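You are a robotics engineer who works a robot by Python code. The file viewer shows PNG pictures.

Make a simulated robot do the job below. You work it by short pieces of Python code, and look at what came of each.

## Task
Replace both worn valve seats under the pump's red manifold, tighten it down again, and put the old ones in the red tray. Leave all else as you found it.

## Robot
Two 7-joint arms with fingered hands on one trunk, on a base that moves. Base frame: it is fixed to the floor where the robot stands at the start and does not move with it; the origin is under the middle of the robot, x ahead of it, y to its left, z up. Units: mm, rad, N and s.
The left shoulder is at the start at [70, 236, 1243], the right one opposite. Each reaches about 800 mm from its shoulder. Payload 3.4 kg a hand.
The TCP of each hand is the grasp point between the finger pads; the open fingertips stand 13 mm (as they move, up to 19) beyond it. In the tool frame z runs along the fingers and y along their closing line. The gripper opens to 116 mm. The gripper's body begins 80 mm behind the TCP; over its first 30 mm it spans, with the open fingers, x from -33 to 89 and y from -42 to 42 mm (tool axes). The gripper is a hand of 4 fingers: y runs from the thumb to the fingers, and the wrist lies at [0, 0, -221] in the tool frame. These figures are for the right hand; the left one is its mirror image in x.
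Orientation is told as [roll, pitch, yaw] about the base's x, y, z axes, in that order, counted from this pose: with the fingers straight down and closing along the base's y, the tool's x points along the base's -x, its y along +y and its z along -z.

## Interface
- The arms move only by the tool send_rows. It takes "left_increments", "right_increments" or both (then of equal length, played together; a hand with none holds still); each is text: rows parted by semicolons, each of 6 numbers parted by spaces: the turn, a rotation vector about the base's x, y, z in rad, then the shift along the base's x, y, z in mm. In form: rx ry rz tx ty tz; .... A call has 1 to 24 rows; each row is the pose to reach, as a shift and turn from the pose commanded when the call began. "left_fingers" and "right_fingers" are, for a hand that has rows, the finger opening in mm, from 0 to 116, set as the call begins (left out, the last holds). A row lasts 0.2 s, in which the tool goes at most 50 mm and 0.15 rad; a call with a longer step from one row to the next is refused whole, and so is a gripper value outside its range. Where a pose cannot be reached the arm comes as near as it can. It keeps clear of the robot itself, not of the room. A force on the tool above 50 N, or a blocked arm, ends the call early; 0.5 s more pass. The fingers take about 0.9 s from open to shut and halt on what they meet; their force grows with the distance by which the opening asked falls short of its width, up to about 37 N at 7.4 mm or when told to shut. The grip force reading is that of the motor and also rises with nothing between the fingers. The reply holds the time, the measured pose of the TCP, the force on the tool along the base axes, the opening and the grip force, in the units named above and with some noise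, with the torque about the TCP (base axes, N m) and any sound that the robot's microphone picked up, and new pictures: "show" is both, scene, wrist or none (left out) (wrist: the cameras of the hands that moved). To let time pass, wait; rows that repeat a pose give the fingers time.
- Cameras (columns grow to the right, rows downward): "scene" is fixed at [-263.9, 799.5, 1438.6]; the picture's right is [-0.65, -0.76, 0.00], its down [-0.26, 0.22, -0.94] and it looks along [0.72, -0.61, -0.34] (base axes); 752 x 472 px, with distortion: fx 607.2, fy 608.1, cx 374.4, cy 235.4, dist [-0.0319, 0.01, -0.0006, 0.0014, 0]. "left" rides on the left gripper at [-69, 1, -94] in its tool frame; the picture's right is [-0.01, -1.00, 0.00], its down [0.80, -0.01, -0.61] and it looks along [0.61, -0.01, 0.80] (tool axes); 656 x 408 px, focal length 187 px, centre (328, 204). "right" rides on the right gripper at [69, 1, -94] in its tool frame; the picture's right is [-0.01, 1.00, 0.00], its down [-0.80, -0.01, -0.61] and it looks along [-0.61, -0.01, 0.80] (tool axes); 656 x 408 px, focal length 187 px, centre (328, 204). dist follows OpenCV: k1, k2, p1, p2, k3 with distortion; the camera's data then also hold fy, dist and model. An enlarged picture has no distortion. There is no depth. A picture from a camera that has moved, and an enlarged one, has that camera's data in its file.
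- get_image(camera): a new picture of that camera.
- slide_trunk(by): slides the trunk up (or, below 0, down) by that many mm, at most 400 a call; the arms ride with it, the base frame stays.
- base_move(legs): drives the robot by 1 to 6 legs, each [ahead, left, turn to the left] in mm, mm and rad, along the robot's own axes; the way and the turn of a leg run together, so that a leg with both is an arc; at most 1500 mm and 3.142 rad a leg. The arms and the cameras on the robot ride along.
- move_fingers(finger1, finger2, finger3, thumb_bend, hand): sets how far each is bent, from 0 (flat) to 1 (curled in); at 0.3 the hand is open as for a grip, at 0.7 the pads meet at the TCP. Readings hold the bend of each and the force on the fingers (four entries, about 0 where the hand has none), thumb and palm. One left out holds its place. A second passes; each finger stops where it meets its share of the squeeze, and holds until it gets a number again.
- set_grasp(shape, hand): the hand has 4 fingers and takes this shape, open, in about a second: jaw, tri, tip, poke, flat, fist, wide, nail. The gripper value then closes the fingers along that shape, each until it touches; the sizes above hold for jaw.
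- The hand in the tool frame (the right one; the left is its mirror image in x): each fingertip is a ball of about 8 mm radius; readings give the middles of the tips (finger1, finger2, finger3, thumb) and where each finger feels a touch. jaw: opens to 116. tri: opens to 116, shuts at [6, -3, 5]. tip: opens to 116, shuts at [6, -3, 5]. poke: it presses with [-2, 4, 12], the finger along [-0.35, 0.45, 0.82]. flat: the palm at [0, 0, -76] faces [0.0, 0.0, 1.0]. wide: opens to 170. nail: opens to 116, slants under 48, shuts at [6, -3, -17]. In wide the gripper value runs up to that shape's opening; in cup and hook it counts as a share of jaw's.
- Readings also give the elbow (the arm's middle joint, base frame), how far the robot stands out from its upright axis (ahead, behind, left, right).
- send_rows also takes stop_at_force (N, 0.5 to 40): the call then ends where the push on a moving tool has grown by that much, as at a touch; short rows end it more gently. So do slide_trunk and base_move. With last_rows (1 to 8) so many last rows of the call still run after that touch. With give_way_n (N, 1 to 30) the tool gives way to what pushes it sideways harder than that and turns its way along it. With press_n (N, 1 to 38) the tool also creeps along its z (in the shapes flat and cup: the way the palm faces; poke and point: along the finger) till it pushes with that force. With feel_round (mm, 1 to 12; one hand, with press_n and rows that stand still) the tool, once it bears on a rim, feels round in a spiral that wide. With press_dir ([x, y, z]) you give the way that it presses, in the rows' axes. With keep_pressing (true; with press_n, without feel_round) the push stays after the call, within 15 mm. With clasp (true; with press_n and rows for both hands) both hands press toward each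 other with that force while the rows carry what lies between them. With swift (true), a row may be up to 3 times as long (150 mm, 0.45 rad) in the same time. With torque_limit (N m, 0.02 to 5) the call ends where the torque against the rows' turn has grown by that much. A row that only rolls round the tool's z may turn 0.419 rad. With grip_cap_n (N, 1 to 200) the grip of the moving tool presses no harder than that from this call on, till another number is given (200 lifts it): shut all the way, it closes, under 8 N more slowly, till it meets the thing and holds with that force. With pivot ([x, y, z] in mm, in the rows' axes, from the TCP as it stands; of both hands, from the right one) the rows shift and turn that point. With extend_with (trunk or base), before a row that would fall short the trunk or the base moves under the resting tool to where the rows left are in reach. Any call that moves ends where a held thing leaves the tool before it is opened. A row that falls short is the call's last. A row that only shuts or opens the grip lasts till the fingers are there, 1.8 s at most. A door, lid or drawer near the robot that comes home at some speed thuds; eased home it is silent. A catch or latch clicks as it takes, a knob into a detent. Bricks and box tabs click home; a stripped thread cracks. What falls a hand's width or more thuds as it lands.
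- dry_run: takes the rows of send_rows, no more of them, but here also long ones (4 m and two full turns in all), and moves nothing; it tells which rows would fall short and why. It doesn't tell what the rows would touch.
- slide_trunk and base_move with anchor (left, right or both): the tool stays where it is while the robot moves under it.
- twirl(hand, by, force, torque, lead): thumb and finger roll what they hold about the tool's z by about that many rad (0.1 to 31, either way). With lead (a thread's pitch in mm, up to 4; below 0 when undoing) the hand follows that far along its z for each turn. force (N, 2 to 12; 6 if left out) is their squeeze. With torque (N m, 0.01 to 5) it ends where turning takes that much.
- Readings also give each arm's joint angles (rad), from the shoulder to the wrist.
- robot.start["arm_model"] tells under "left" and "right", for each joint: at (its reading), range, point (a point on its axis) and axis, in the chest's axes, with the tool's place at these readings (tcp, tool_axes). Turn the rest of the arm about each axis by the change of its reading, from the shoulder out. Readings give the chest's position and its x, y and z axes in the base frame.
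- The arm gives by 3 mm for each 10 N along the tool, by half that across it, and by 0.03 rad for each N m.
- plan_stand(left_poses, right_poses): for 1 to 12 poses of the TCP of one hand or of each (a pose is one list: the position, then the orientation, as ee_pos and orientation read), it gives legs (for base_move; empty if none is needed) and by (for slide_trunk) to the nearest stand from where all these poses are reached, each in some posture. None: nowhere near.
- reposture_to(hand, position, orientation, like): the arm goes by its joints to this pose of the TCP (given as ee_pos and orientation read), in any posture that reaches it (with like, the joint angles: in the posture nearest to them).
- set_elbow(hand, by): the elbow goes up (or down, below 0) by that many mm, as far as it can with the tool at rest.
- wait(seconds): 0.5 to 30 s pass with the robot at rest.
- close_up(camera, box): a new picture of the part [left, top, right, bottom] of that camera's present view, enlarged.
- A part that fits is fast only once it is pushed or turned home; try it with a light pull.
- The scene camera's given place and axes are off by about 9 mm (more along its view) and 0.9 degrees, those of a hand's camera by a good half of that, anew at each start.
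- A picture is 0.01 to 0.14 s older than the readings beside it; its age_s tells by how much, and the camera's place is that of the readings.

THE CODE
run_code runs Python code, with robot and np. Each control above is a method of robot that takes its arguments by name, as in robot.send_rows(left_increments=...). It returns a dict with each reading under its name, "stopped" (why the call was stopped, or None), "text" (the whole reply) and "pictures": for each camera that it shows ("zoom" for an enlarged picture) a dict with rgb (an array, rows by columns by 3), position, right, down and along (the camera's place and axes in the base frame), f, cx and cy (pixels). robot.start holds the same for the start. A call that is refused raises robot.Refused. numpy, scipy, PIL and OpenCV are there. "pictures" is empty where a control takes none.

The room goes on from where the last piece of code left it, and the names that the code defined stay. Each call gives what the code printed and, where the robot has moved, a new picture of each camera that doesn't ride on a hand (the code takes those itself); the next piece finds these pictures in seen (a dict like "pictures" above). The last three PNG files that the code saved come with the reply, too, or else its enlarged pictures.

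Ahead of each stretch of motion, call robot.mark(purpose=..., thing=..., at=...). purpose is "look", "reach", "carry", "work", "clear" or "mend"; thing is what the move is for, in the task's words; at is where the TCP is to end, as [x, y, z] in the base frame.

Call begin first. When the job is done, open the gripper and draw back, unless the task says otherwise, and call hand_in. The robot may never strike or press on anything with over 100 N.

Request:
begin()

```text
The code runs in /workdir/runs/start0.
clock: 0.0
left_ee_pos: [527.0, 57.0, 1102.9]
left_orientation: [0.004, 0.002, -0.001]
left_contact_force: [-1.0, 0.8, 0.6]
left_wrist_torque: [-0.02, 0.0, 0.02]
left_grip_width: 115.9
left_gripper_force: 0.1
left_shape: jaw
left_bend: [0.3, 0.3, 0.3, 0.3]
left_finger forces: [0.0, 0.0, 0.0, 0.1, 0.0, 0.0]
left_fingertips: [[-19.3, 66.7, 5.3], [18.8, 66.2, 5.3], [19.1, -65.7, 4.8], [-18.6, -66.2, 5.2]]
left_joint angles: [1.573, 0.297, -1.306, 1.297, -1.644, 1.826, -0.581]
left_elbow: [342.2, 290.9, 1251.0]
right_ee_pos: [359.6, -312.4, 1161.2]
right_orientation: [0.002, -0.001, 0.0]
right_contact_force: [-1.0, -0.6, 0.4]
right_wrist_torque: [0.02, -0.02, -0.01]
right_grip_width: 115.6
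right_gripper_force: 0.1
right_shape: jaw
right_bend: [0.3, 0.3, 0.3, 0.3]
right_finger forces: [0.0, 0.0, 0.0, 0.1, 0.0, 0.0]
right_fingertips: [[19.4, 65.3, 5.3], [-18.9, 66.0, 5.1], [-18.8, -65.7, 5.3], [19.4, -65.7, 5.3]]
right_joint angles: [0.061, 2.199, 0.187, 2.147, -0.911, 1.424, 2.138]
right_elbow: [89.8, -453.7, 1410.6]
trunk travel left (down, up): [-750.0, 190.0]
robot x, y, heading: [-0.7, 1.9, 0.001]
stands out: [623.0, 263.0, 361.0, 533.0]
chest position: [3.2, -2.4, 1242.6]
chest axes: [[1.0, 0.0, -0.0025], [0.0, 1.0, 0.001], [0.0025, -0.001, 1.0]]
at 0 s; pictures: scene
```

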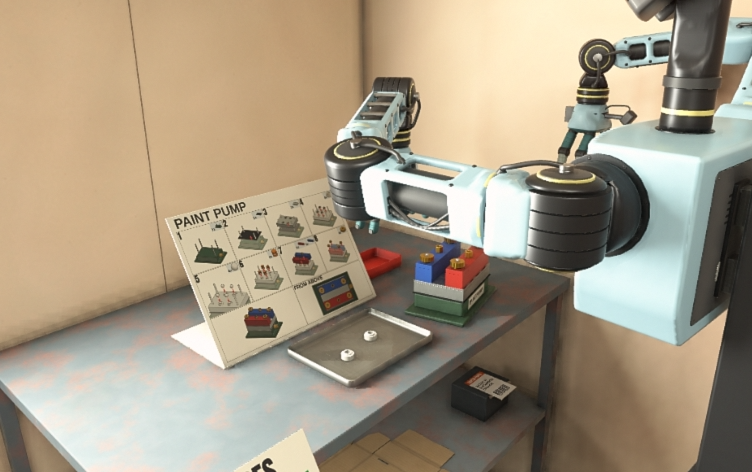

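```python
from PIL import Image
import numpy as np, cv2
def save(p,n): Image.fromarray(p['rgb']).save(n)
r=robot.close_up(camera='scene',box=[160,170,390,380]); save(r['pictures']['zoom'],'a.png')
r=robot.close_up(camera='scene',box=[390,225,510,335]); save(r['pictures']['zoom'],'b.png')
r=robot.get_image(camera='left'); save(r['pictures']['left'],'c.png'); print(r['text'])
print({k:v for k,v in r['pictures']['left'].items() if k!='rgb'})
print(robot.start.keys()); print(robot.start['arm_model'])
```

```text
taken
{'position': array([ 597. ,   59.1, 1197.3]), 'right': array([ 0.0102, -1.    , -0.0013]), 'down': array([-0.7945, -0.0089,  0.6072]), 'along': array([-0.6072, -0.0051, -0.7945]), 'f': 187.4, 'cx': 328.0, 'cy': 204.0, 'age_s': 0.085}
dict_keys(['stopped', 'text', 'clock', 'left_ee_pos', 'left_orientation', 'left_contact_force', 'left_wrist_torque', 'left_grip_width', 'left_gripper_force', 'left_shape', 'left_bend', 'left_finger forces', 'left_fingertips', 'left_joint angles', 'left_elbow', 'right_ee_pos', 'right_orientation', 'right_contact_force', 'right_wrist_torque', 'right_grip_width', 'right_gripper_force', 'right_shape', 'right_bend', 'right_finger forces', 'right_fingertips', 'right_joint angles', 'right_elbow', 'trunk travel left (down, up)', 'robot x, y, heading', 'stands out', 'chest position', 'chest axes', 'pictures', 'arm_model'])
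{'left': {'at': [1.57237, 0.29758, -1.30603, 1.2973, -1.64375, 1.82544, -0.5805], 'range': [[-1.15192, 2.96706], [-0.40143, 2.56563], [-2.56563, 2.56563], [0.03491, 2.51327], [-2.86234, 2.86234], [-2.00713, 2.00713], [-3.00197, 3.00197]], 'point': [[66.8, 170.4, 0.1], [66.8, 237.3, 0.0], [145.3, 261.3, 0.3], [336.4, 291.0, 8.6], [412.0, 227.7, 31.4], [521.4, 60.7, 84.0], [521.6, 60.7, 29.0]], 'axis': [[0.0, -1.0, 0.001], [-0.0041, 0.001, 1.0], [-0.956, -0.2932, -0.0037], [0.0807, -0.2511, -0.9646], [-0.5297, 0.809, -0.2549], [0.8362, 0.5484, 0.0028], [-0.004, 0.001, 1.0]], 'slides': [False, False, False, False, False, False, False], 'tcp': [522.3, 60.5, -137.4], 'tool_axes': [[-1.0, 0.0, -0.004], [0.0, 1.0, -0.001], [0.004, -0.001, -1.0]]}, 'right': {'at': [0.06178, 2.19981, 0.18658, 2.14745, -0.91124, 1.42506, 2.13873], 'range': [[-1.15192, 2.96706], [-0.40143, 2.56563], [-2.56563, 2.56563], [0.03491, 2.51327], [-2.86234, 2.86234], [-2.00713, 2.00713], [-3.00197, 3.00197]], 'point': [[66.8, -168.0, 0.4], [66.8, -234.9, 0.5], [63.7, -301.2, 48.7], [84.3, -452.8, 167.4], [179.6, -418.8, 171.0], [351.9, -308.9, 141.7], [352.1, -309.0, 86.7]], 'axis': [[0.0, -1.0, 0.001], [-0.9979, -0.0001, -0.0643], [-0.0378, -0.808, 0.5879], [-0.2362, 0.5789, 0.7804], [0.8346, 0.5322, -0.1421], [-0.538, 0.8429, -0.003], [0.0042, -0.0008, -1.0]], 'slides': [False, False, False, False, False, False, False], 'tcp': [352.8, -309.1, -79.7], 'tool_axes': [[-1.0, -0.0001, -0.0042], [-0.0001, 1.0, -0.0008], [0.0042, -0.0008, -1.0]]}}
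at 0 s; pictures: a.png, b.png, c.png
```

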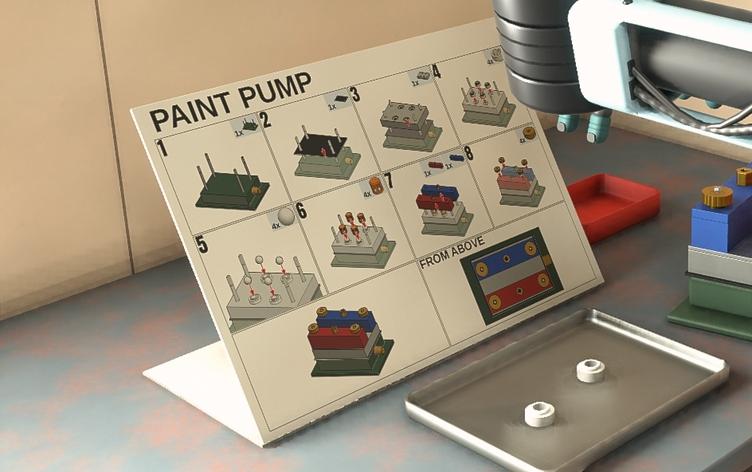

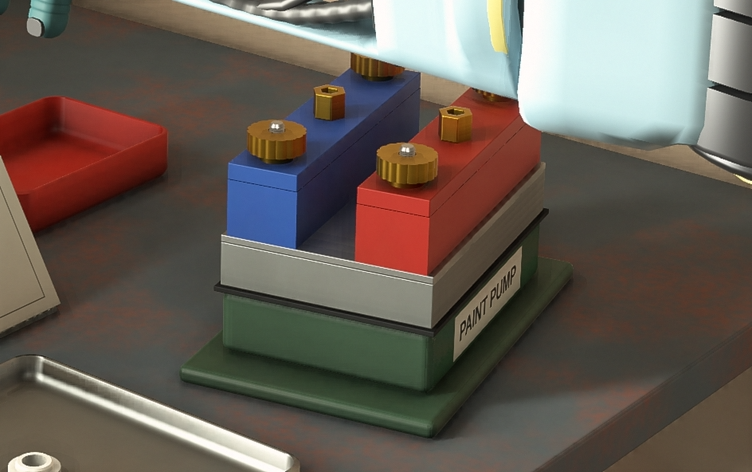

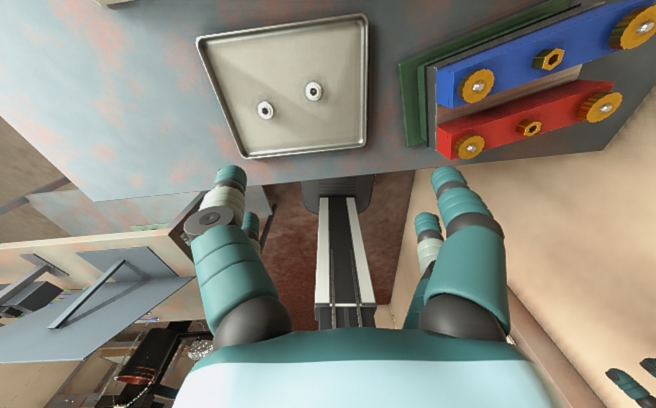

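```python
L0=r['pictures']['left']
r=robot.close_up(camera='scene',box=[205,185,340,280]); save(r['pictures']['zoom'],'a.png')
r=robot.close_up(camera='scene',box=[190,250,300,330]); save(r['pictures']['zoom'],'b.png')
r=robot.get_image(camera='right'); save(r['pictures']['right'],'c.png'); R0=r['pictures']['right']
print({k:v for k,v in R0.items() if k!='rgb'})
```

```text
{'position': array([ 289.8, -311.2, 1255.7]), 'right': array([0.0098, 1.    , 0.0014]), 'down': array([ 0.7951, -0.0087,  0.6065]), 'along': array([ 0.6065, -0.0047, -0.7951]), 'f': 187.4, 'cx': 328.0, 'cy': 204.0, 'age_s': 0.084}
at 0 s; pictures: a.png, b.png, c.png
```

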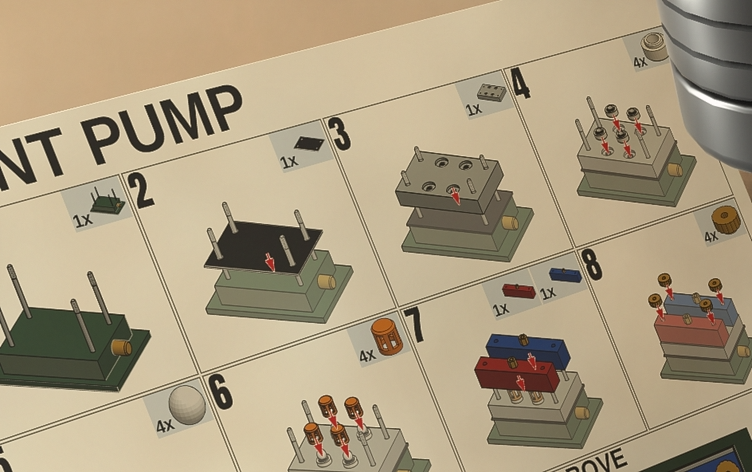

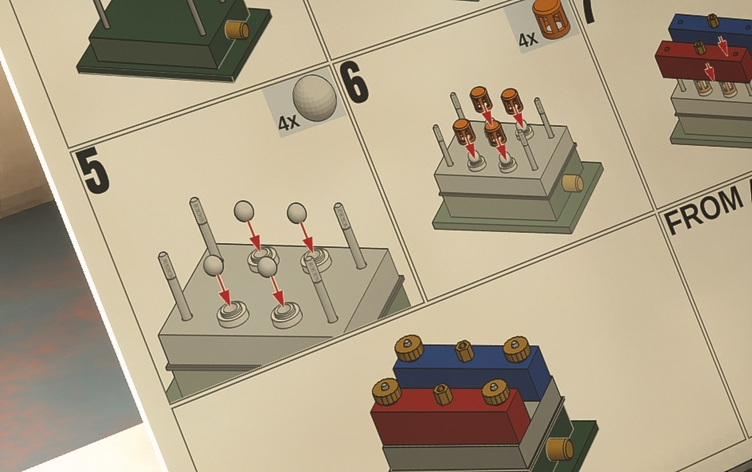

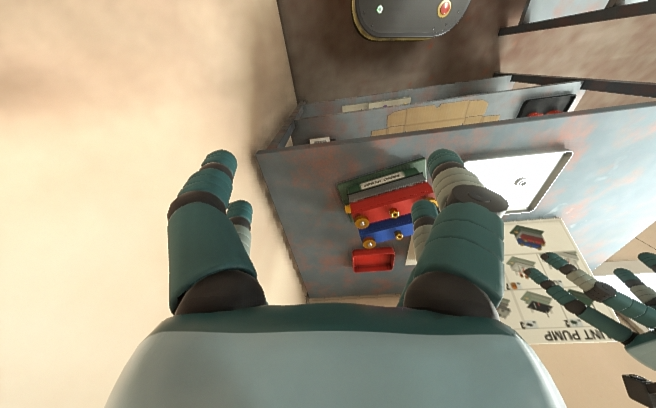

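```python
r=robot.close_up(camera='scene',box=[300,185,340,225]); save(r['pictures']['zoom'],'a.png')
r=robot.close_up(camera='scene',box=[245,238,295,292]); save(r['pictures']['zoom'],'b.png')
r=robot.close_up(camera='scene',box=[200,258,255,318]); save(r['pictures']['zoom'],'c.png')
print({k:(v if k!='rgb' else v.shape) for k,v in r['pictures']['zoom'].items()})
```

```text
{'position': array([-263.9,  799.5, 1438.6]), 'right': array([-0.6486, -0.7612,  0.    ]), 'down': array([-0.2592,  0.2208, -0.9403]), 'along': array([ 0.7157, -0.6098, -0.3405]), 'f': 4754.8, 'cx': 1530.3, 'cy': -177.3, 'age_s': 0.084, 'rgb': (472, 752, 3)}
at 0 s; pictures: a.png, b.png, c.png
```

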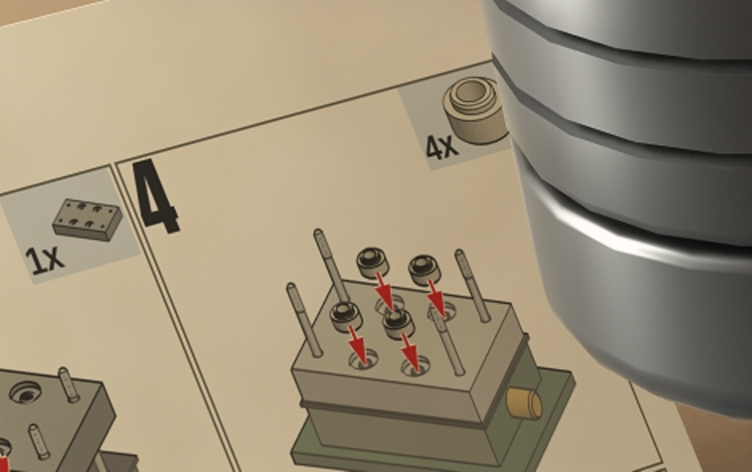

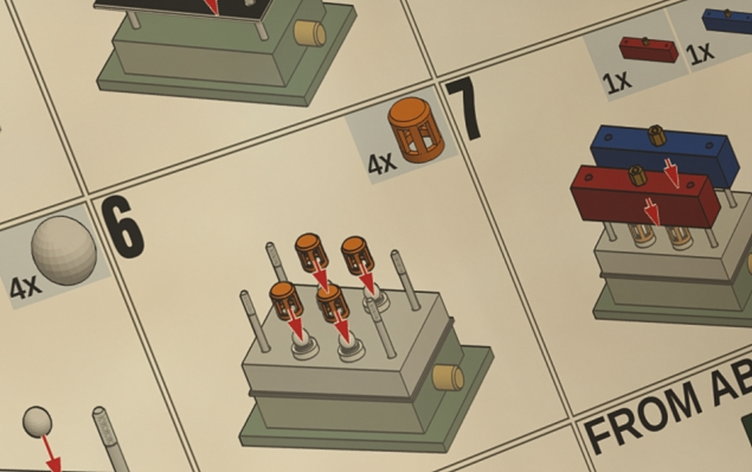

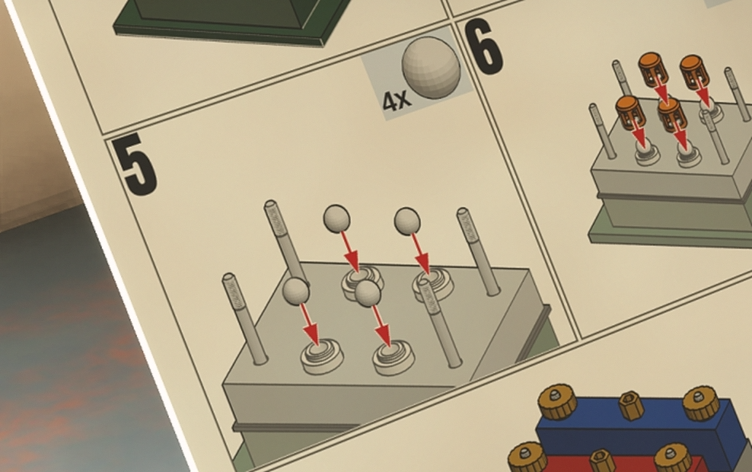

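```python
r=robot.close_up(camera='scene',box=[330,320,390,370]); save(r['pictures']['zoom'],'a.png'); Zs_seats=r['pictures']['zoom']
r=robot.close_up(camera='left',box=[235,60,345,130]); save(r['pictures']['zoom'],'b.png'); Zl_seats=r['pictures']['zoom']
r=robot.close_up(camera='left',box=[396,0,656,170]); save(r['pictures']['zoom'],'c.png'); Zl_pump=r['pictures']['zoom']
for z in (Zs_seats,Zl_seats,Zl_pump): print({k:(v if k!='rgb' else v.shape) for k,v in z.items()})
```

```text
{'position': array([-263.9,  799.5, 1438.6]), 'right': array([-0.6486, -0.7612,  0.    ]), 'down': array([-0.2592,  0.2208, -0.9403]), 'along': array([ 0.7157, -0.6098, -0.3405]), 'f': 5711.9, 'cx': 511.8, 'cy': -795.5, 'age_s': 0.084, 'rgb': (472, 752, 3)}
{'position': array([ 597. ,   59.1, 1197.3]), 'right': array([ 0.0102, -1.    , -0.0013]), 'down': array([-0.7945, -0.0089,  0.6072]), 'along': array([-0.6072, -0.0051, -0.7945]), 'f': 1092.4, 'cx': 549.5, 'cy': 839.3, 'age_s': 0.085, 'rgb': (408, 656, 3)}
{'position': array([ 597. ,   59.1, 1197.3]), 'right': array([ 0.0102, -1.    , -0.0013]), 'down': array([-0.7945, -0.0089,  0.6072]), 'along': array([-0.6072, -0.0051, -0.7945]), 'f': 449.8, 'cx': -131.2, 'cy': 489.6, 'age_s': 0.085, 'rgb': (408, 656, 3)}
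at 0 s; pictures: a.png, b.png, c.png
```

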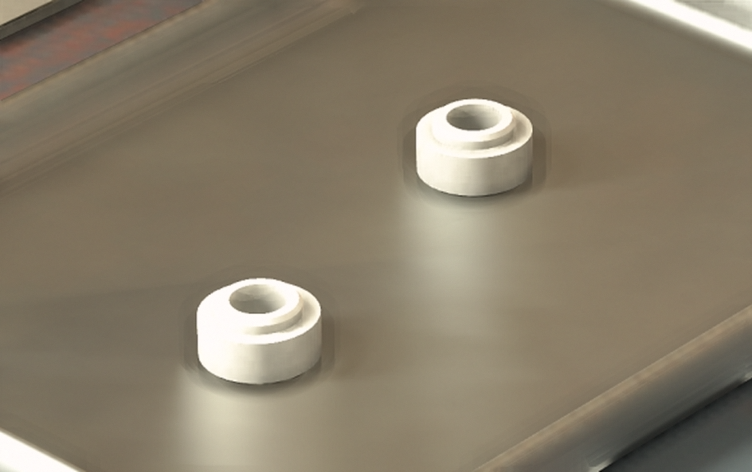

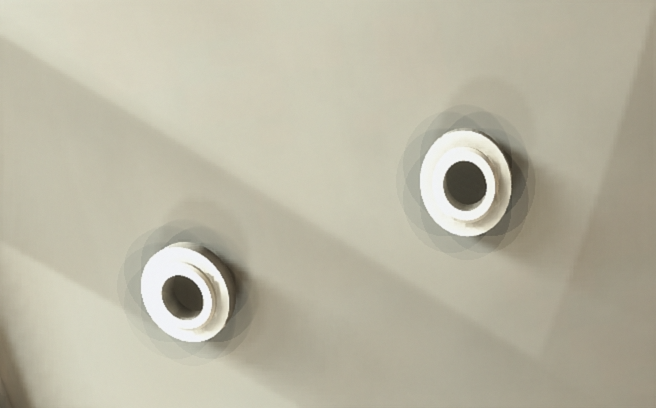

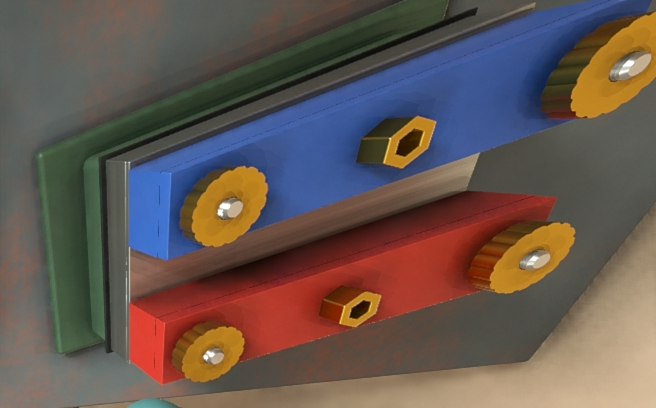

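```python
r=robot.close_up(camera='right',box=[325,150,465,280]); save(r['pictures']['zoom'],'a.png'); Zr_pump=r['pictures']['zoom']
r=robot.close_up(camera='scene',box=[390,225,510,335]); save(r['pictures']['zoom'],'b.png'); Zs_pump=r['pictures']['zoom']
r=robot.close_up(camera='right',box=[335,180,415,235]); save(r['pictures']['zoom'],'c.png'); Zr_pump2=r['pictures']['zoom']
for z in (Zr_pump,Zs_pump,Zr_pump2): print({k:(v if k!='rgb' else v.shape) for k,v in z.items()})
S0=robot.start['pictures']['scene']; print({k:(v if k!='rgb' else v.shape) for k,v in S0.items()})
```

```text
{'position': array([ 289.8, -311.2, 1255.7]), 'right': array([0.0098, 1.    , 0.0014]), 'down': array([ 0.7951, -0.0087,  0.6065]), 'along': array([ 0.6065, -0.0047, -0.7951]), 'f': 588.2, 'cx': 117.7, 'cy': 169.5, 'age_s': 0.084, 'rgb': (408, 656, 3)}
{'position': array([-263.9,  799.5, 1438.6]), 'right': array([-0.6486, -0.7612,  0.    ]), 'down': array([-0.2592,  0.2208, -0.9403]), 'along': array([ 0.7157, -0.6098, -0.3405]), 'f': 2600.5, 'cx': 51.6, 'cy': 44.5, 'age_s': 0.084, 'rgb': (472, 752, 3)}
{'position': array([ 289.8, -311.2, 1255.7]), 'right': array([0.0098, 1.    , 0.0014]), 'down': array([ 0.7951, -0.0087,  0.6065]), 'along': array([ 0.6065, -0.0047, -0.7951]), 'f': 1390.3, 'cx': -20.7, 'cy': 178.0, 'age_s': 0.084, 'rgb': (408, 656, 3)}
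{'position': array([-263.9,  799.5, 1438.6]), 'right': array([-0.6486, -0.7612,  0.    ]), 'down': array([-0.2592,  0.2208, -0.9403]), 'along': array([ 0.7157, -0.6098, -0.3405]), 'f': 607.2, 'cx': 374.4, 'cy': 235.4, 'fy': 608.1, 'dist': array([-0.0319,  0.01  , -0.0006,  0.0014,  0.    ]), 'model': 'radial', 'age_s': 0.084, 'rgb': (472, 752, 3)}
at 0 s; pictures: a.png, b.png, c.png
```

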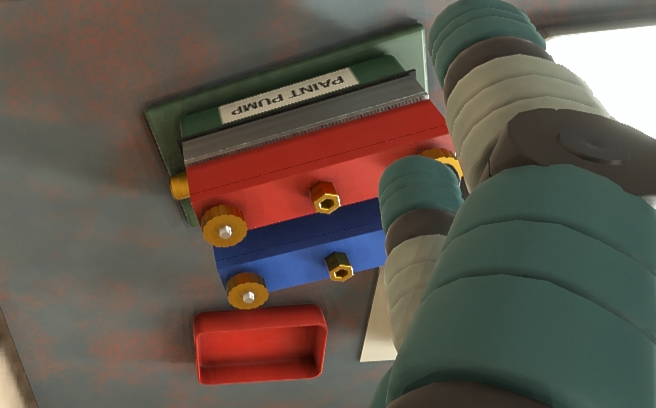

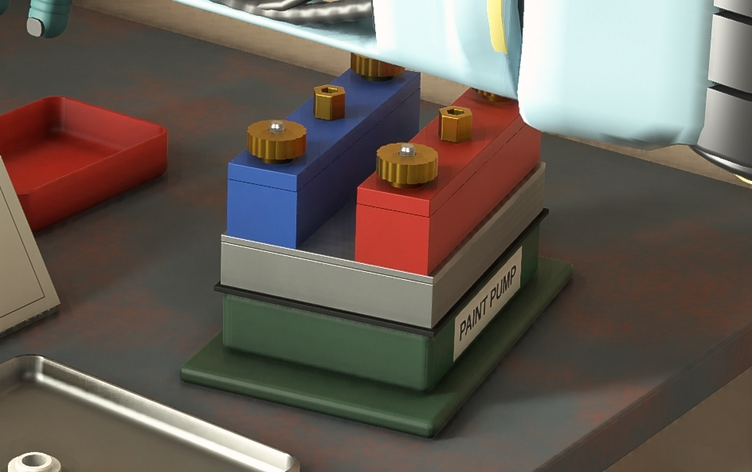

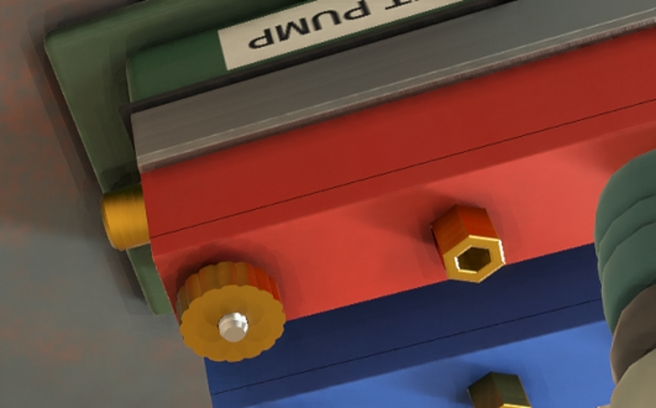

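```python
def ray(p,u,v):
    d=np.array(p['along'])+np.array(p['right'])*(u-p['cx'])/p['f']+np.array(p['down'])*(v-p['cy'])/p.get('fy',p['f'])
    return np.array(p['position'],float),d/np.linalg.norm(d)
def tri(*obs):
    A=np.zeros((3,3));b=np.zeros(3);rs=[]
    for p,u,v in obs:
        o,d=ray(p,u,v);M=np.eye(3)-np.outer(d,d);A+=M;b+=M@o;rs.append((o,M))
    x=np.linalg.solve(A,b)
    return x.round(1),[round(float(np.linalg.norm(M@(x-o))),1) for o,M in rs]
def onz(p,u,v,z):
    o,d=ray(p,u,v);return (o+d*(z-o[2])/d[2]).round(1)
def proj(p,X):
    d=np.array(X,float)-p['position'];z=d@p['along']
    return np.array([p['cx']+p['f']*(d@p['right'])/z,p['cy']+p['f']*(d@p['down'])/z]).round(1)
print('red far stud (L,R)',tri((Zl_pump,536,260),(Zr_pump2,233,327)))
print('blue far stud (L,R)',tri((Zl_pump,632,65),(Zr_pump,249,298)))
print('red port (L,R)',tri((Zl_pump,360,309),(Zr_pump2,474,259)), tri((Zl_pump,360,309),(Zr_pump2,474,259),(Zs_pump,456,111)))
print('blue port (L,R)',tri((Zl_pump,410,142),(Zr_pump,341,272)), tri((Zl_pump,410,142),(Zr_pump,341,272),(Zs_pump,329,90)))
print('red near stud (L,S)',tri((Zl_pump,214,356),(Zs_pump,407,147)))
print('blue near stud (L,S)',tri((Zl_pump,231,208),(Zs_pump,276,124)))
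print('seat1',tri((Zl_seats,465,183),(Zs_seats,473,117)))
print('seat2',tri((Zl_seats,183,297),(Zs_seats,258,299)))
print('base corner',tri((Zl_pump,38,153),(Zs_pump,181,369)),tri((Zl_pump,58,353),(Zs_pump,433,424),(Zr_pump,424,24)))
print('red corner near-front',tri((Zl_pump,163,384),(Zs_pump,430,204)),'near back',tri((Zl_pump,165,321),(Zs_pump,357,189)))
print('red bottom near-front',tri((Zl_pump,130,362),(Zs_pump,428,276)),'near back',tri((Zl_pump,131,304),(Zs_pump,356,260)))
```

```text
red far stud (L,R) (array([ 559.1, -242.6,  972.4]), [0.0, 0.0])
blue far stud (L,R) (array([ 623.4, -218.6,  972.9]), [0.3, 0.3])
red port (L,R) (array([ 536.5, -179.5,  970.4]), [0.1, 0.1]) (array([ 542.7, -173.3,  961.2]), [12.7, 2.5, 13.5])
blue port (L,R) (array([ 600.3, -156.4,  970.2]), [0.1, 0.1]) (array([ 608. , -150. ,  959.9]), [14.0, 2.7, 14.9])
red near stud (L,S) (array([ 518.4, -108.6,  965.4]), [12.9, 12.9])
blue near stud (L,S) (array([583.5, -86.4, 962.5]), [14.0, 14.0])
seat1 (array([563.1,  91.6, 835.9]), [10.8, 10.8])
seat2 (array([531.8, 176.6, 836.8]), [9.4, 9.4])
base corner (array([601.5, -41.1, 828. ]), [12.3, 12.3]) (array([471.8, -83.9, 838.8]), [12.1, 11.5, 1.6])
red corner near-front (array([ 494.8, -101.9,  945.1]), [13.9, 13.9]) near back (array([530.2, -89.3, 944.1]), [14.0, 14.0])
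red bottom near-front (array([ 492.8, -101.7,  906.5]), [13.7, 13.7]) near back (array([528.7, -89.9, 905.3]), [13.9, 13.9])
at 0 s; pictures: none, as the robot has not moved
```

```python
r=robot.close_up(camera='right',box=[170,135,290,245]); save(r['pictures']['zoom'],'a.png'); Zr_f1=r['pictures']['zoom']
r=robot.close_up(camera='right',box=[380,135,500,245]); save(r['pictures']['zoom'],'b.png'); Zr_f2=r['pictures']['zoom']
from scipy.spatial.transform import Rotation as Rot
R_0=np.array([[-1,0,0],[0,1,0],[0,0,-1.]])
def Rtool(o): return Rot.from_euler('xyz',o).as_matrix()@R_0
st=robot.start
for h,Z in (('right',Zr_f1),('right',Zr_f2)):
    Rm=Rtool(st[h+'_orientation']);p=np.array(st[h+'_ee_pos'])
    print([proj(Z,p+Rm@np.array(t)) for t in st[h+'_fingertips']])
print('table corner',onz(R0,257,152,838),'table edge pts',onz(R0,656,103,838),onz(R0,307,298,838))
print('L table edge',onz(L0,92,201,838),onz(L0,603,151,838))
print('floor wall',onz(R0,276,0,0),onz(R0,297,100,0))
print('red tray',[onz(Zr_pump,u,v,860) for u,v in ((194,338),(327,325),(322,377),(200,384))])
print('steel tray',[onz(L0,u,v,848) for u,v in ((196,38),(367,13),(367,146),(243,159))])
print(r.keys())
```

```text
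[array([1100.6,  123. ]), array([1035.2,  306.5]), array([347. , 310.2]), array([272.4, 130.2])]
[array([321.7, 123. ]), array([256.3, 306.5]), array([-431.9,  310.2]), array([-506.5,  130.2])]
table corner [ 455.4 -476.4  838. ] table edge pts [362.6 341.8 838. ] [1144.  -414.2  838. ]
L table edge [325.1 620.7 838. ] [ 460.6 -486.5  838. ]
floor wall [  64.  -546.4    0. ] [ 471.3 -494.6    0. ]
red tray [array([ 822.1, -233.1,  860. ]), array([801.5, -93.6, 860. ]), array([896.6, -79.8, 860. ]), array([ 909. , -220.1,  860. ])]
steel tray [array([620.5, 244.6, 848. ]), array([647.6,   8.7, 848. ]), array([469.3, -15.7, 848. ]), array([440.5, 226.6, 848. ])]
dict_keys(['stopped', 'text', '3.71 times; it has an f, cx and cy of its own', 'pictures'])
at 0 s; pictures: a.png, b.png
```

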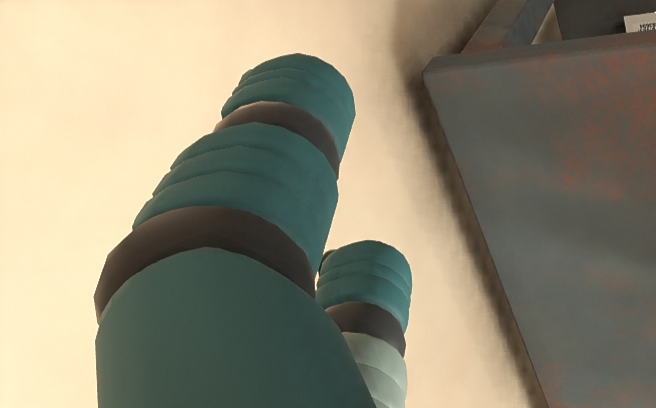

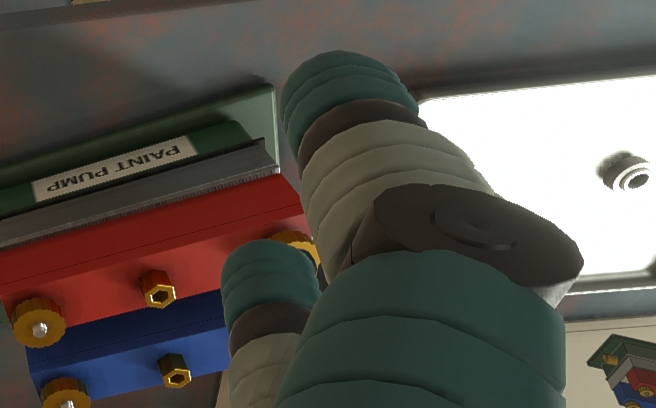

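```python
r=robot.close_up(camera='left',box=[0,150,330,408]); save(r['pictures']['zoom'],'a.png'); Zl_room=r['pictures']['zoom']
r=robot.close_up(camera='right',box=[270,0,656,200]); save(r['pictures']['zoom'],'b.png'); Zr_room=r['pictures']['zoom']
r=robot.close_up(camera='left',box=[230,150,430,340]); save(r['pictures']['zoom'],'c.png'); Zl_base=r['pictures']['zoom']
```

```text
at 0 s; pictures: a.png, b.png, c.png
```

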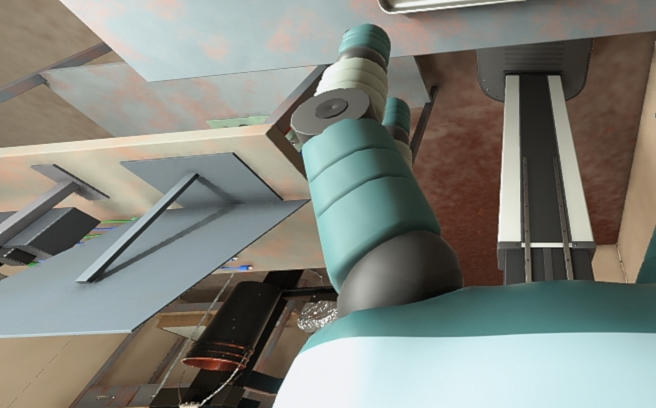

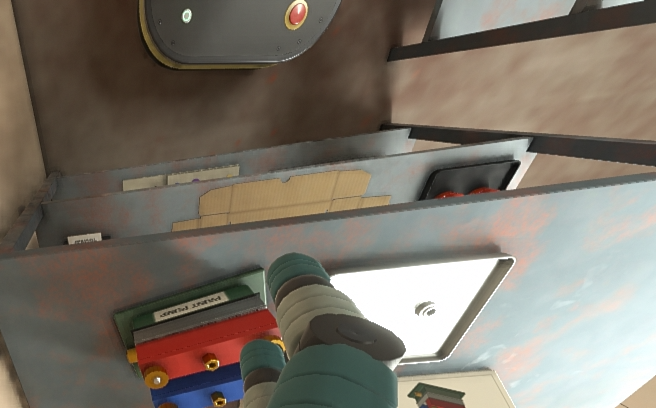

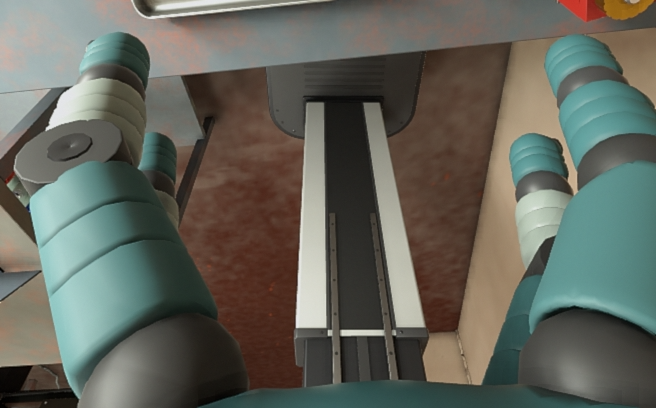

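```python
for z in (0,100,200,250):
    print(z,'base front',onz(Zr_room,175,70,z),onz(Zr_room,265,66,z),'side',onz(Zr_room,140,10,z),onz(Zr_room,338,5,z))
    print('  base back',onz(Zl_base,268,100,z),onz(Zl_base,420,90,z),onz(Zl_base,300,138,z))
print('leg feet',onz(Zr_room,388,55,0),onz(Zr_room,382,128,0),onz(Zr_room,50,175,0),onz(Zl_base,213,118,0))
for z in (100,150,200,450,500): print(z,'shelves',onz(Zr_room,60,177,z),onz(Zr_room,410,130,z),onz(Zr_room,45,204,z),onz(Zr_room,530,141,z))
print('sign corner',tri((Zl_room,131,333),(S0,303,429)),tri((Zl_room,308,200),(S0,303,429)))
print('bench2',onz(Zl_room,272,125,838),onz(Zl_room,0,148,838),onz(Zl_room,305,178,838))
for z in (838,900): print(onz(Zl_room,308,200,z),onz(Zl_room,235,153,z),onz(Zl_room,120,162,z))
yaw=0.345
print(robot.plan_stand(right_poses=[[559,-242,965,0,0,yaw],[514,-116,965,0,0,yaw],[845,-160,860,0,0,0],[530,-160,915,0,0,yaw],[555,85,845,0,0,yaw],[525,170,845,0,0,yaw]])['text'])
```

```text
0 base front [212.  -80.6   0. ] [205.6 185.3   0. ] side [  86.3 -193.6    0. ] [ 81.9 346.1   0. ]
  base back [-247.1  254.6    0. ] [-197.5 -290.9    0. ] [-427.3  142.9    0. ]
100 base front [218.2 -98.9 100. ] [212.3 145.7 100. ] side [ 102.5 -203.   100. ] [ 98.5 293.8 100. ]
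  base back [-176.6  238.3  100. ] [-131.1 -261.7  100. ] [-341.8  135.9  100. ]
200 base front [ 224.4 -117.3  200. ] [219.  106.2 200. ] side [ 118.7 -212.3  200. ] [115.  241.4 200. ]
  base back [-106.1  222.   200. ] [ -64.8 -232.5  200. ] [-256.2  128.9  200. ]
250 base front [ 227.5 -126.5  250. ] [222.4  86.4 250. ] side [ 126.8 -217.   250. ] [123.3 215.3 250. ]
  base back [-70.9 213.8 250. ] [ -31.6 -217.9  250. ] [-213.4  125.4  250. ]
leg feet [184.8 537.4   0. ] [361.7 613.3   0. ] [ 487.1 -481.9    0. ] [-332.2  467.7    0. ]
100 shelves [ 477.5 -436.5  100. ] [361.8 626.6 100. ] [ 559.1 -494.3  100. ] [ 393.4 1010.8  100. ]
150 shelves [ 469.4 -431.1  150. ] [358.6 586.  150. ] [ 547.4 -486.4  150. ] [389.  953.6 150. ]
200 shelves [ 461.3 -425.7  200. ] [355.5 545.5 200. ] [ 535.8 -478.5  200. ] [384.5 896.4 200. ]
450 shelves [ 420.7 -398.6  450. ] [340.  342.6 450. ] [ 477.5 -438.9  450. ] [362.1 610.4 450. ]
500 shelves [ 412.6 -393.1  500. ] [336.9 302.  500. ] [ 465.9 -431.   500. ] [357.6 553.2 500. ]
sign corner (array([ 116.3,  551.9, 1090.9]), [5.7, 5.7]) (array([229.8, 414.9, 957.6]), [60.6, 60.6])
bench2 [232.9 475.8 838. ] [ 168.  1002.3  838. ] [ 83.7 483.4 838. ]
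[  4.4 510.7 838. ] [159.  580.4 838. ] [130.1 815.  838. ]
[106.7 432.8 900. ] [234.6 490.5 900. ] [210.7 684.6 900. ]
legs: [[150.0, -75.0, 0.0], [0.0, 0.0, 0.524]]
by: -200.0
at 0 s; pictures: scene
```

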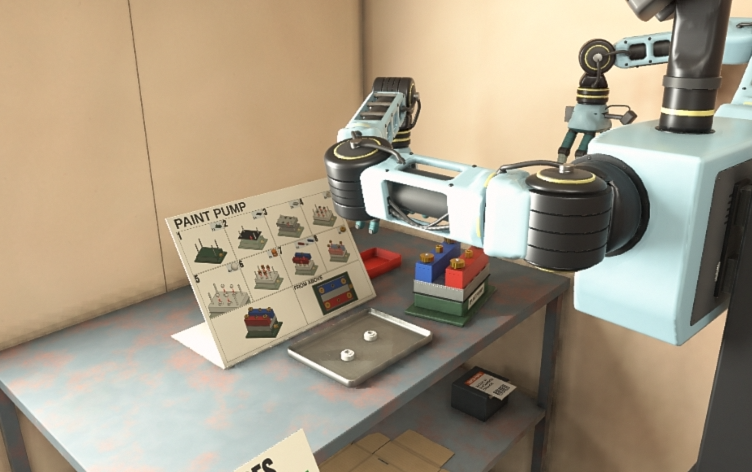

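```python
from scipy.optimize import least_squares
OBS=[]  # (cam name, picture dict(meta), point name, u, v, sigma_px)
def meta(p): return {k:(np.array(v) if k in('position','right','down','along') else v) for k,v in p.items() if k!='rgb'}
def add(cam,p,**pts):
    for n,uv in pts.items(): OBS.append((cam,meta(p),n,uv[0],uv[1],uv[2] if len(uv)>2 else 1.5))
CAL={c:np.zeros(6) for c in('scene','left','right')}
def corr(p,c):
    Rm=np.array([p['right'],p['down'],p['along']],float).T
    U,_,Vt=np.linalg.svd(Rm);Rm=U@Vt
    q=dict(p);q['position']=np.array(p['position'])+Rm@c[:3]
    R2=Rm@Rot.from_rotvec(c[3:]).as_matrix()
    q['right'],q['down'],q['along']=R2.T
    return q
def C(cam,p): return corr(p,CAL[cam])
def pj(p,X):
    d=np.array(X,float)-p['position'];z=d@p['along']
    return np.array([p['cx']+p['f']*(d@p['right'])/z,p['cy']+p['f']*(d@p['down'])/z])
PTS={}
def BA(extra=None,verbose=True):
    names=sorted({o[2] for o in OBS if sum(q[2]==o[2] for q in OBS)>1})
    obs=[o for o in OBS if o[2] in names]
    x0=np.concatenate([CAL[c] for c in CAL]+[PTS.get(n,tri(*[(o[1],o[3],o[4]) for o in obs if o[2]==n])[0]) for n in names])
    def f(x):
        cal={c:x[6*i:6*i+6] for i,c in enumerate(CAL)};P={n:x[18+3*i:21+3*i] for i,n in enumerate(names)}
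        res=[]
        for c,p,n,u,v,s in obs:
            res+=list((pj(corr(p,cal[c]),P[n])-[u,v])/np.hypot(s,p['f']*(0.0003 if c=='scene' else 0.0015)))
        for c in cal:
            s=np.array([6,6,9,.011,.011,.011]) if c=='scene' else np.array([3,3,4,.006,.006,.006])
            res+=list(cal[c]/s)
        if extra: res+=list(extra(cal,P))
        return np.array(res)
    s=least_squares(f,x0,x_scale='jac');x=s.x
    cov=np.linalg.inv(s.jac.T@s.jac);sd=np.sqrt(np.diag(cov))
    for i,c in enumerate(CAL):
        CAL[c]=x[6*i:6*i+6];print(c,CAL[c].round(4),sd[6*i:6*i+6].round(4))
    for i,n in enumerate(names):
        PTS[n]=x[18+3*i:21+3*i]
        if verbose: print(n,PTS[n].round(1),sd[18+3*i:21+3*i].round(1),[ (o[0][0],round(float(np.linalg.norm(s.fun[2*k:2*k+2])),1)) for k,o in enumerate(obs) if o[2]==n])
    print('cost',2*s.cost,len(s.fun)-len(x))
np.set_printoptions(suppress=True,linewidth=160)
add('left',Zl_pump,sB=(536,260),bB=(632,65),rp=(360,309),bp=(410,142),sA=(214,356),bA=(231,208),base1=(38,153,3),base2=(58,353,3),rtf=(163,384),rtb=(165,321),rbf=(130,362),rbb=(131,304),btf=(168,259),btb=(170,171),bbf=(131,248))
add('right',Zr_pump2,sB=(233,327),rp=(474,259))
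add('right',Zr_pump,bB=(249,298),bp=(341,272),base2=(424,24,3))
add('scene',Zs_pump,rp=(456,111),bp=(329,90),sA=(407,147),bA=(276,124),base1=(181,369,3),base2=(433,424,3),rtf=(430,204),rtb=(357,189),rbf=(428,276),rbb=(356,260),btf=(297,177),btb=(229,163),bbf=(296,248))
add('left',Zl_seats,n1=(465,183),n2=(183,297))
add('scene',Zs_seats,n1=(473,117),n2=(258,299))
add('right',Zr_f2,n2=(634,182))
BA()
Sc=C('scene',S0)
print('board',[onz(Sc,u,v,838) for u,v in((226,368),(376,296),(171,337))])
def ony(p,u,v,y):
    o,d=ray(p,u,v);return (o+d*(y-o[1])/d[1]).round(1)
print('chest',[ony(Sc,u,v,150) for u,v in((577,305),(590,135),(680,345),(715,160))])
print('wall',[onz(C('left',Zl_base),u,v,0) for u,v in((459,331),(512,42))])
d=robot.dry_run(right_increments='0 0 0.345 150 190 -190');print(d['text'])
```

```text
scene [ 3.515  -4.7587  5.0086  0.0092  0.0135  0.011 ] [5.2796 5.31   7.8044 0.0045 0.0043 0.0058]
left [-2.6618 -1.069  -0.1868  0.0018 -0.0027  0.0033] [2.5083 2.6986 2.8263 0.0053 0.0045 0.005 ]
right [-1.4113 -1.0236 -0.5721  0.0023 -0.0006 -0.0067] [2.6899 2.5622 3.1456 0.0053 0.0045 0.0045]
bA [578.1 -92.8 970.9] [3.  2.6 3.4] [('l', 0.1), ('s', 0.1)]
bB [ 623.7 -219.1  969.6] [3.3 2.9 3.5] [('l', 0.0), ('r', 0.1)]
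base1 [595.2 -44.5 844.5] [3.5 3.2 4.3] [('l', 0.4), ('s', 0.3)]
base2 [466.7 -90.1 846.8] [3.2 3.  3.9] [('l', 0.9), ('r', 0.5), ('s', 0.5)]
bbf [554.1 -84.7 913.7] [3.1 2.7 3.6] [('l', 0.5), ('s', 0.5)]
bp [ 600.9 -156.5  966.7] [3.1 2.6 3.4] [('l', 0.2), ('r', 0.8), ('s', 0.2)]
btb [590.2 -71.9 951.8] [3.  2.6 3.5] [('l', 0.2), ('s', 0.2)]
btf [555.2 -85.1 951.6] [3.  2.6 3.4] [('l', 0.4), ('s', 0.5)]
n1 [560.   84.9 853.7] [3.1 2.8 3.6] [('l', 0.1), ('s', 0.1)]
n2 [531.5 166.8 854. ] [3.1 3.  3.6] [('l', 0.2), ('s', 0.2), ('r', 0.8)]
rbb [524.  -95.6 913.8] [3.  2.7 3.5] [('l', 0.3), ('s', 0.3)]
rbf [ 488.1 -107.9  913.6] [3.  2.7 3.5] [('l', 0.4), ('s', 0.3)]
rp [ 535.7 -180.1  967. ] [3.  2.5 3.3] [('l', 0.7), ('r', 0.1), ('s', 0.8)]
rtb [525.3 -96.  951.3] [3.  2.6 3.4] [('l', 0.3), ('s', 0.3)]
rtf [ 489.7 -109.2  950.9] [2.9 2.6 3.4] [('l', 0.7), ('s', 0.6)]
sA [ 513.  -116.6  970.9] [2.9 2.6 3.3] [('l', 0.8), ('s', 0.8)]
sB [ 558.7 -243.3  969.1] [3.1 2.7 3.5] [('l', 0.1), ('r', 0.2)]
cost 15.778021126331653 25
board [array([658.2, 353.9, 838. ]), array([706.1, -59.8, 838. ]), array([839.5, 380.2, 838. ])]
chest [array([  88.1,  150. , 1106.1]), array([  96.3,  150. , 1317.6]), array([ -38.8,  150. , 1103.2]), array([ -40. ,  150. , 1310.4])]
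wall [array([-2008.5,  -803.7,     0. ]), array([  -4.2, -557. ,    0. ])]
right hand would fall short: row 1 (row 1: joint 1, 2 at its end (1 is at the shoulder); short by 45.0 mm and 0.052 rad; another posture of the arm reaches the last pose; with extend_with the robot looks for a place from which the rows are in reach)
right fingertips at the last pose, as now bent (base frame): [[467.0, -65.0, 967.0], [503.0, -52.0, 967.0], [548.0, -176.0, 967.0], [512.0, -189.0, 967.0]]
at 0 s; pictures: scene
```

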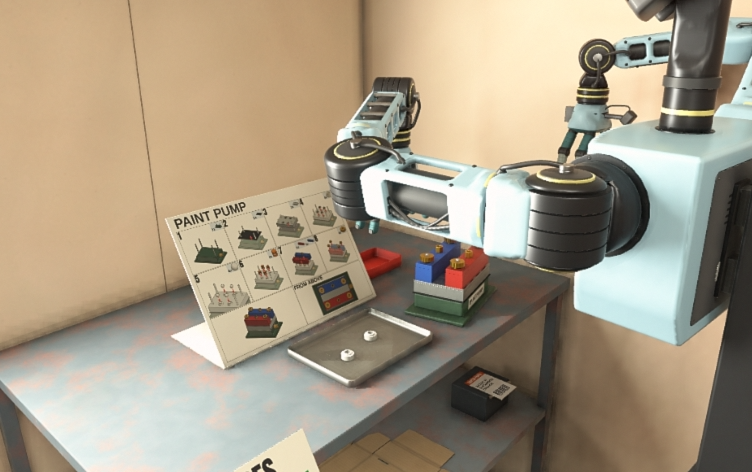

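```python
AM=robot.start['arm_model']
def fk(h,q):
    m=AM[h];Rm=np.eye(3);t=np.zeros(3);pts=[]
    for a,p,q0,qi in zip(m['axis'],m['point'],m['at'],q):
        a=np.array(a)/np.linalg.norm(a);p=np.array(p);pts.append(Rm@p+t)
        Ri=Rot.from_rotvec(a*(qi-q0)).as_matrix()
        t=t+Rm@(p-Ri@p);Rm=Rm@Ri
    return Rm@np.array(m['tcp'])+t,Rm@np.array(m['tool_axes']).T,pts
def Rz(a): return Rot.from_euler('z',a).as_matrix()
def ik(h,stand,pos,Rm,q0,w=0.02):
    c=np.array([stand[0]+3,stand[1]-2,1242.6+stand[3]]);B=Rz(stand[2])
    p=B.T@(np.array(pos)-c);Rc=B.T@Rm;rg=np.array(AM[h]['range'])
    def f(q):
        t,R2,_=fk(h,q);return np.concatenate([(t-p)/10,Rot.from_matrix(R2@Rc.T).as_rotvec()*30,w*(q-q0)*10])
    s=least_squares(f,np.clip(q0,rg[:,0]+.06,rg[:,1]-.06),bounds=(rg[:,0]+.05,rg[:,1]-.05))
    t,R2,pts=fk(h,s.x)
    return s.x,np.linalg.norm(t-p),B@pts[3]+c,B@pts[5]+c
def wall(e): return e[1]-(-556.5+0.123*e[0])
TH=0.346
q0=np.array([1.6,0.7,1.3,1.5,1.6,1.6,0.5])
for stand in ([110,90,0.3,-190],[130,90,0.115,-190],[110,90,0.3,-120]):
    print(stand)
    for nm,pos,o in (('above A',[513,-117,1030],[0,0,TH]),('A',[513,-117,965],[0,0,TH]),('A90',[513,-117,965],[0,0,TH+1.57]),('A-90',[513,-117,965],[0,0,TH-1.57]),('B',[559,-243,965],[0,0,TH]),('man up',[536,-180,1020],[0,0,TH+1.57]),('man up-',[536,-180,1020],[0,0,TH-1.57]),('p1',[528,-156,920],[0,0,TH]),('n2',[531,167,850],[0,0,TH]),('red',[840,-157,860],[0,0,TH]),('red tilt',[840,-157,860],[0,-0.3,0.15])):
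        q,e,el,wr=ik('right',stand,pos,Rtool(o),q0)
        print(' ',nm,q.round(2),round(e,1),el.round(),'wall',round(wall(el)))
```

```text
[110, 90, 0.3, -190]
  above A [ 2.06 -0.35  1.42  1.78  1.03  1.96  0.  ] 106.1 [ 449.   17. 1182.] wall 518
  A [ 1.76 -0.35  1.31  2.    1.24  1.96 -0.19] 110.7 [ 475.   25. 1111.] wall 524
  A90 [ 2.92 -0.35  2.52  2.15  0.5   1.13 -0.89] 29.9 [ 300.  -18. 1304.] wall 502
  A-90 [ 1.76 -0.35  1.31  2.    1.24  1.96  1.38] 110.7 [ 475.   25. 1111.] wall 524
  B [ 1.6  -0.35  1.16  1.99  1.37  1.94 -0.16] 0.0 [ 479.   28. 1072.] wall 525
  man up [ 1.85 -0.35  1.23  1.88  1.15  1.96 -1.69] 55.6 [ 467.   24. 1137.] wall 523
  man up- [ 1.85 -0.35  1.23  1.88  1.15  1.96  1.45] 55.6 [ 467.   24. 1137.] wall 523
  p1 [ 1.55 -0.35  1.27  2.05  1.43  1.96 -0.2 ] 77.9 [ 480.   27. 1057.] wall 525
  n2 [ 1.63 -0.35  2.52  0.08  0.74  1.84  1.84] 127.6 [ 475.   36. 1045.] wall 534
  red [1.6  0.26 1.42 0.2  1.7  1.61 1.06] 10.3 [ 520. -135. 1066.] wall 358
  red tilt [ 1.55 -0.14  1.47  1.02  1.84  1.42  0.84] 0.0 [ 506.  -26. 1050.] wall 468
[130, 90, 0.115, -190]
  above A [ 2.92 -0.35  2.52  1.86  0.51  1.46  0.63] 65.1 [ 297.  -50. 1304.] wall 470
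  A [ 2.86 -0.35  2.52  2.06  0.6   1.24  0.49] 68.6 [ 311.  -49. 1299.] wall 470
  A90 [ 2.86 -0.35  2.52  2.06  0.6   1.24 -1.08] 68.6 [ 311.  -49. 1299.] wall 470
  A-90 [ 2.86 -0.35  2.52  2.06  0.6   1.24  2.06] 68.6 [ 311.  -49. 1299.] wall 470
  B [ 2.71 -0.35  2.38  1.94  0.6   1.17  0.43] 0.1 [ 346.  -47. 1283.] wall 466
  man up [ 2.92 -0.35  2.52  1.91  0.46  1.33 -0.96] 21.6 [ 297.  -50. 1304.] wall 470
  man up- [ 2.92 -0.35  2.52  1.91  0.46  1.33  2.18] 21.6 [ 297.  -50. 1304.] wall 470
  p1 [ 2.75 -0.35  2.52  2.1   0.68  1.08  0.42] 42.4 [ 338.  -46. 1287.] wall 469
  n2 [ 1.62 -0.35  2.52  0.08  0.87  1.82  1.67] 151.1 [ 479.  -30. 1043.] wall 468
  red [1.6  0.04 1.44 0.2  1.7  1.57 1.1 ] 22.5 [ 501. -146. 1066.] wall 349
  red tilt [ 1.55 -0.27  1.45  0.84  1.83  1.4   0.96] 0.0 [ 490.  -61. 1051.] wall 436
[110, 90, 0.3, -120]
  above A [ 1.74 -0.35  1.31  2.01  1.26  1.96 -0.2 ] 110.7 [ 475.   26. 1176.] wall 524
  A [ 2.82 -0.35  2.52  2.31  0.68  0.92  0.5 ] 25.6 [ 323.  -11. 1365.] wall 506
  A90 [ 2.82 -0.35  2.52  2.31  0.68  0.92 -1.07] 25.6 [ 323.  -11. 1365.] wall 506
  A-90 [ 2.82 -0.35  2.52  2.31  0.68  0.92  2.07] 25.6 [ 323.  -11. 1365.] wall 506
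  B [ 1.34 -0.35  1.17  2.08  1.61  1.96 -0.15] 0.4 [ 475.   27. 1073.] wall 525
  man up [ 1.61 -0.35  1.22  2.02  1.36  1.96 -1.75] 56.8 [ 479.   28. 1144.] wall 525
  man up- [ 1.61 -0.35  1.22  2.02  1.36  1.96  1.39] 56.8 [ 479.   28. 1144.] wall 525
  p1 [ 2.64 -0.35  2.5   2.32  0.84  0.78  0.37] 0.1 [ 362.    1. 1343.] wall 513
  n2 [ 1.46 -0.35  2.52  0.08  0.69  1.68  1.83] 123.1 [ 470.   35. 1072.] wall 533
  red [1.48 0.26 1.45 0.2  1.73 1.49 1.06] 10.9 [ 520. -135. 1104.] wall 358
  red tilt [ 1.45 -0.13  1.54  1.    1.89  1.3   0.82] 0.0 [ 504.  -28. 1090.] wall 466
at 0 s; pictures: none, as the robot has not moved
```

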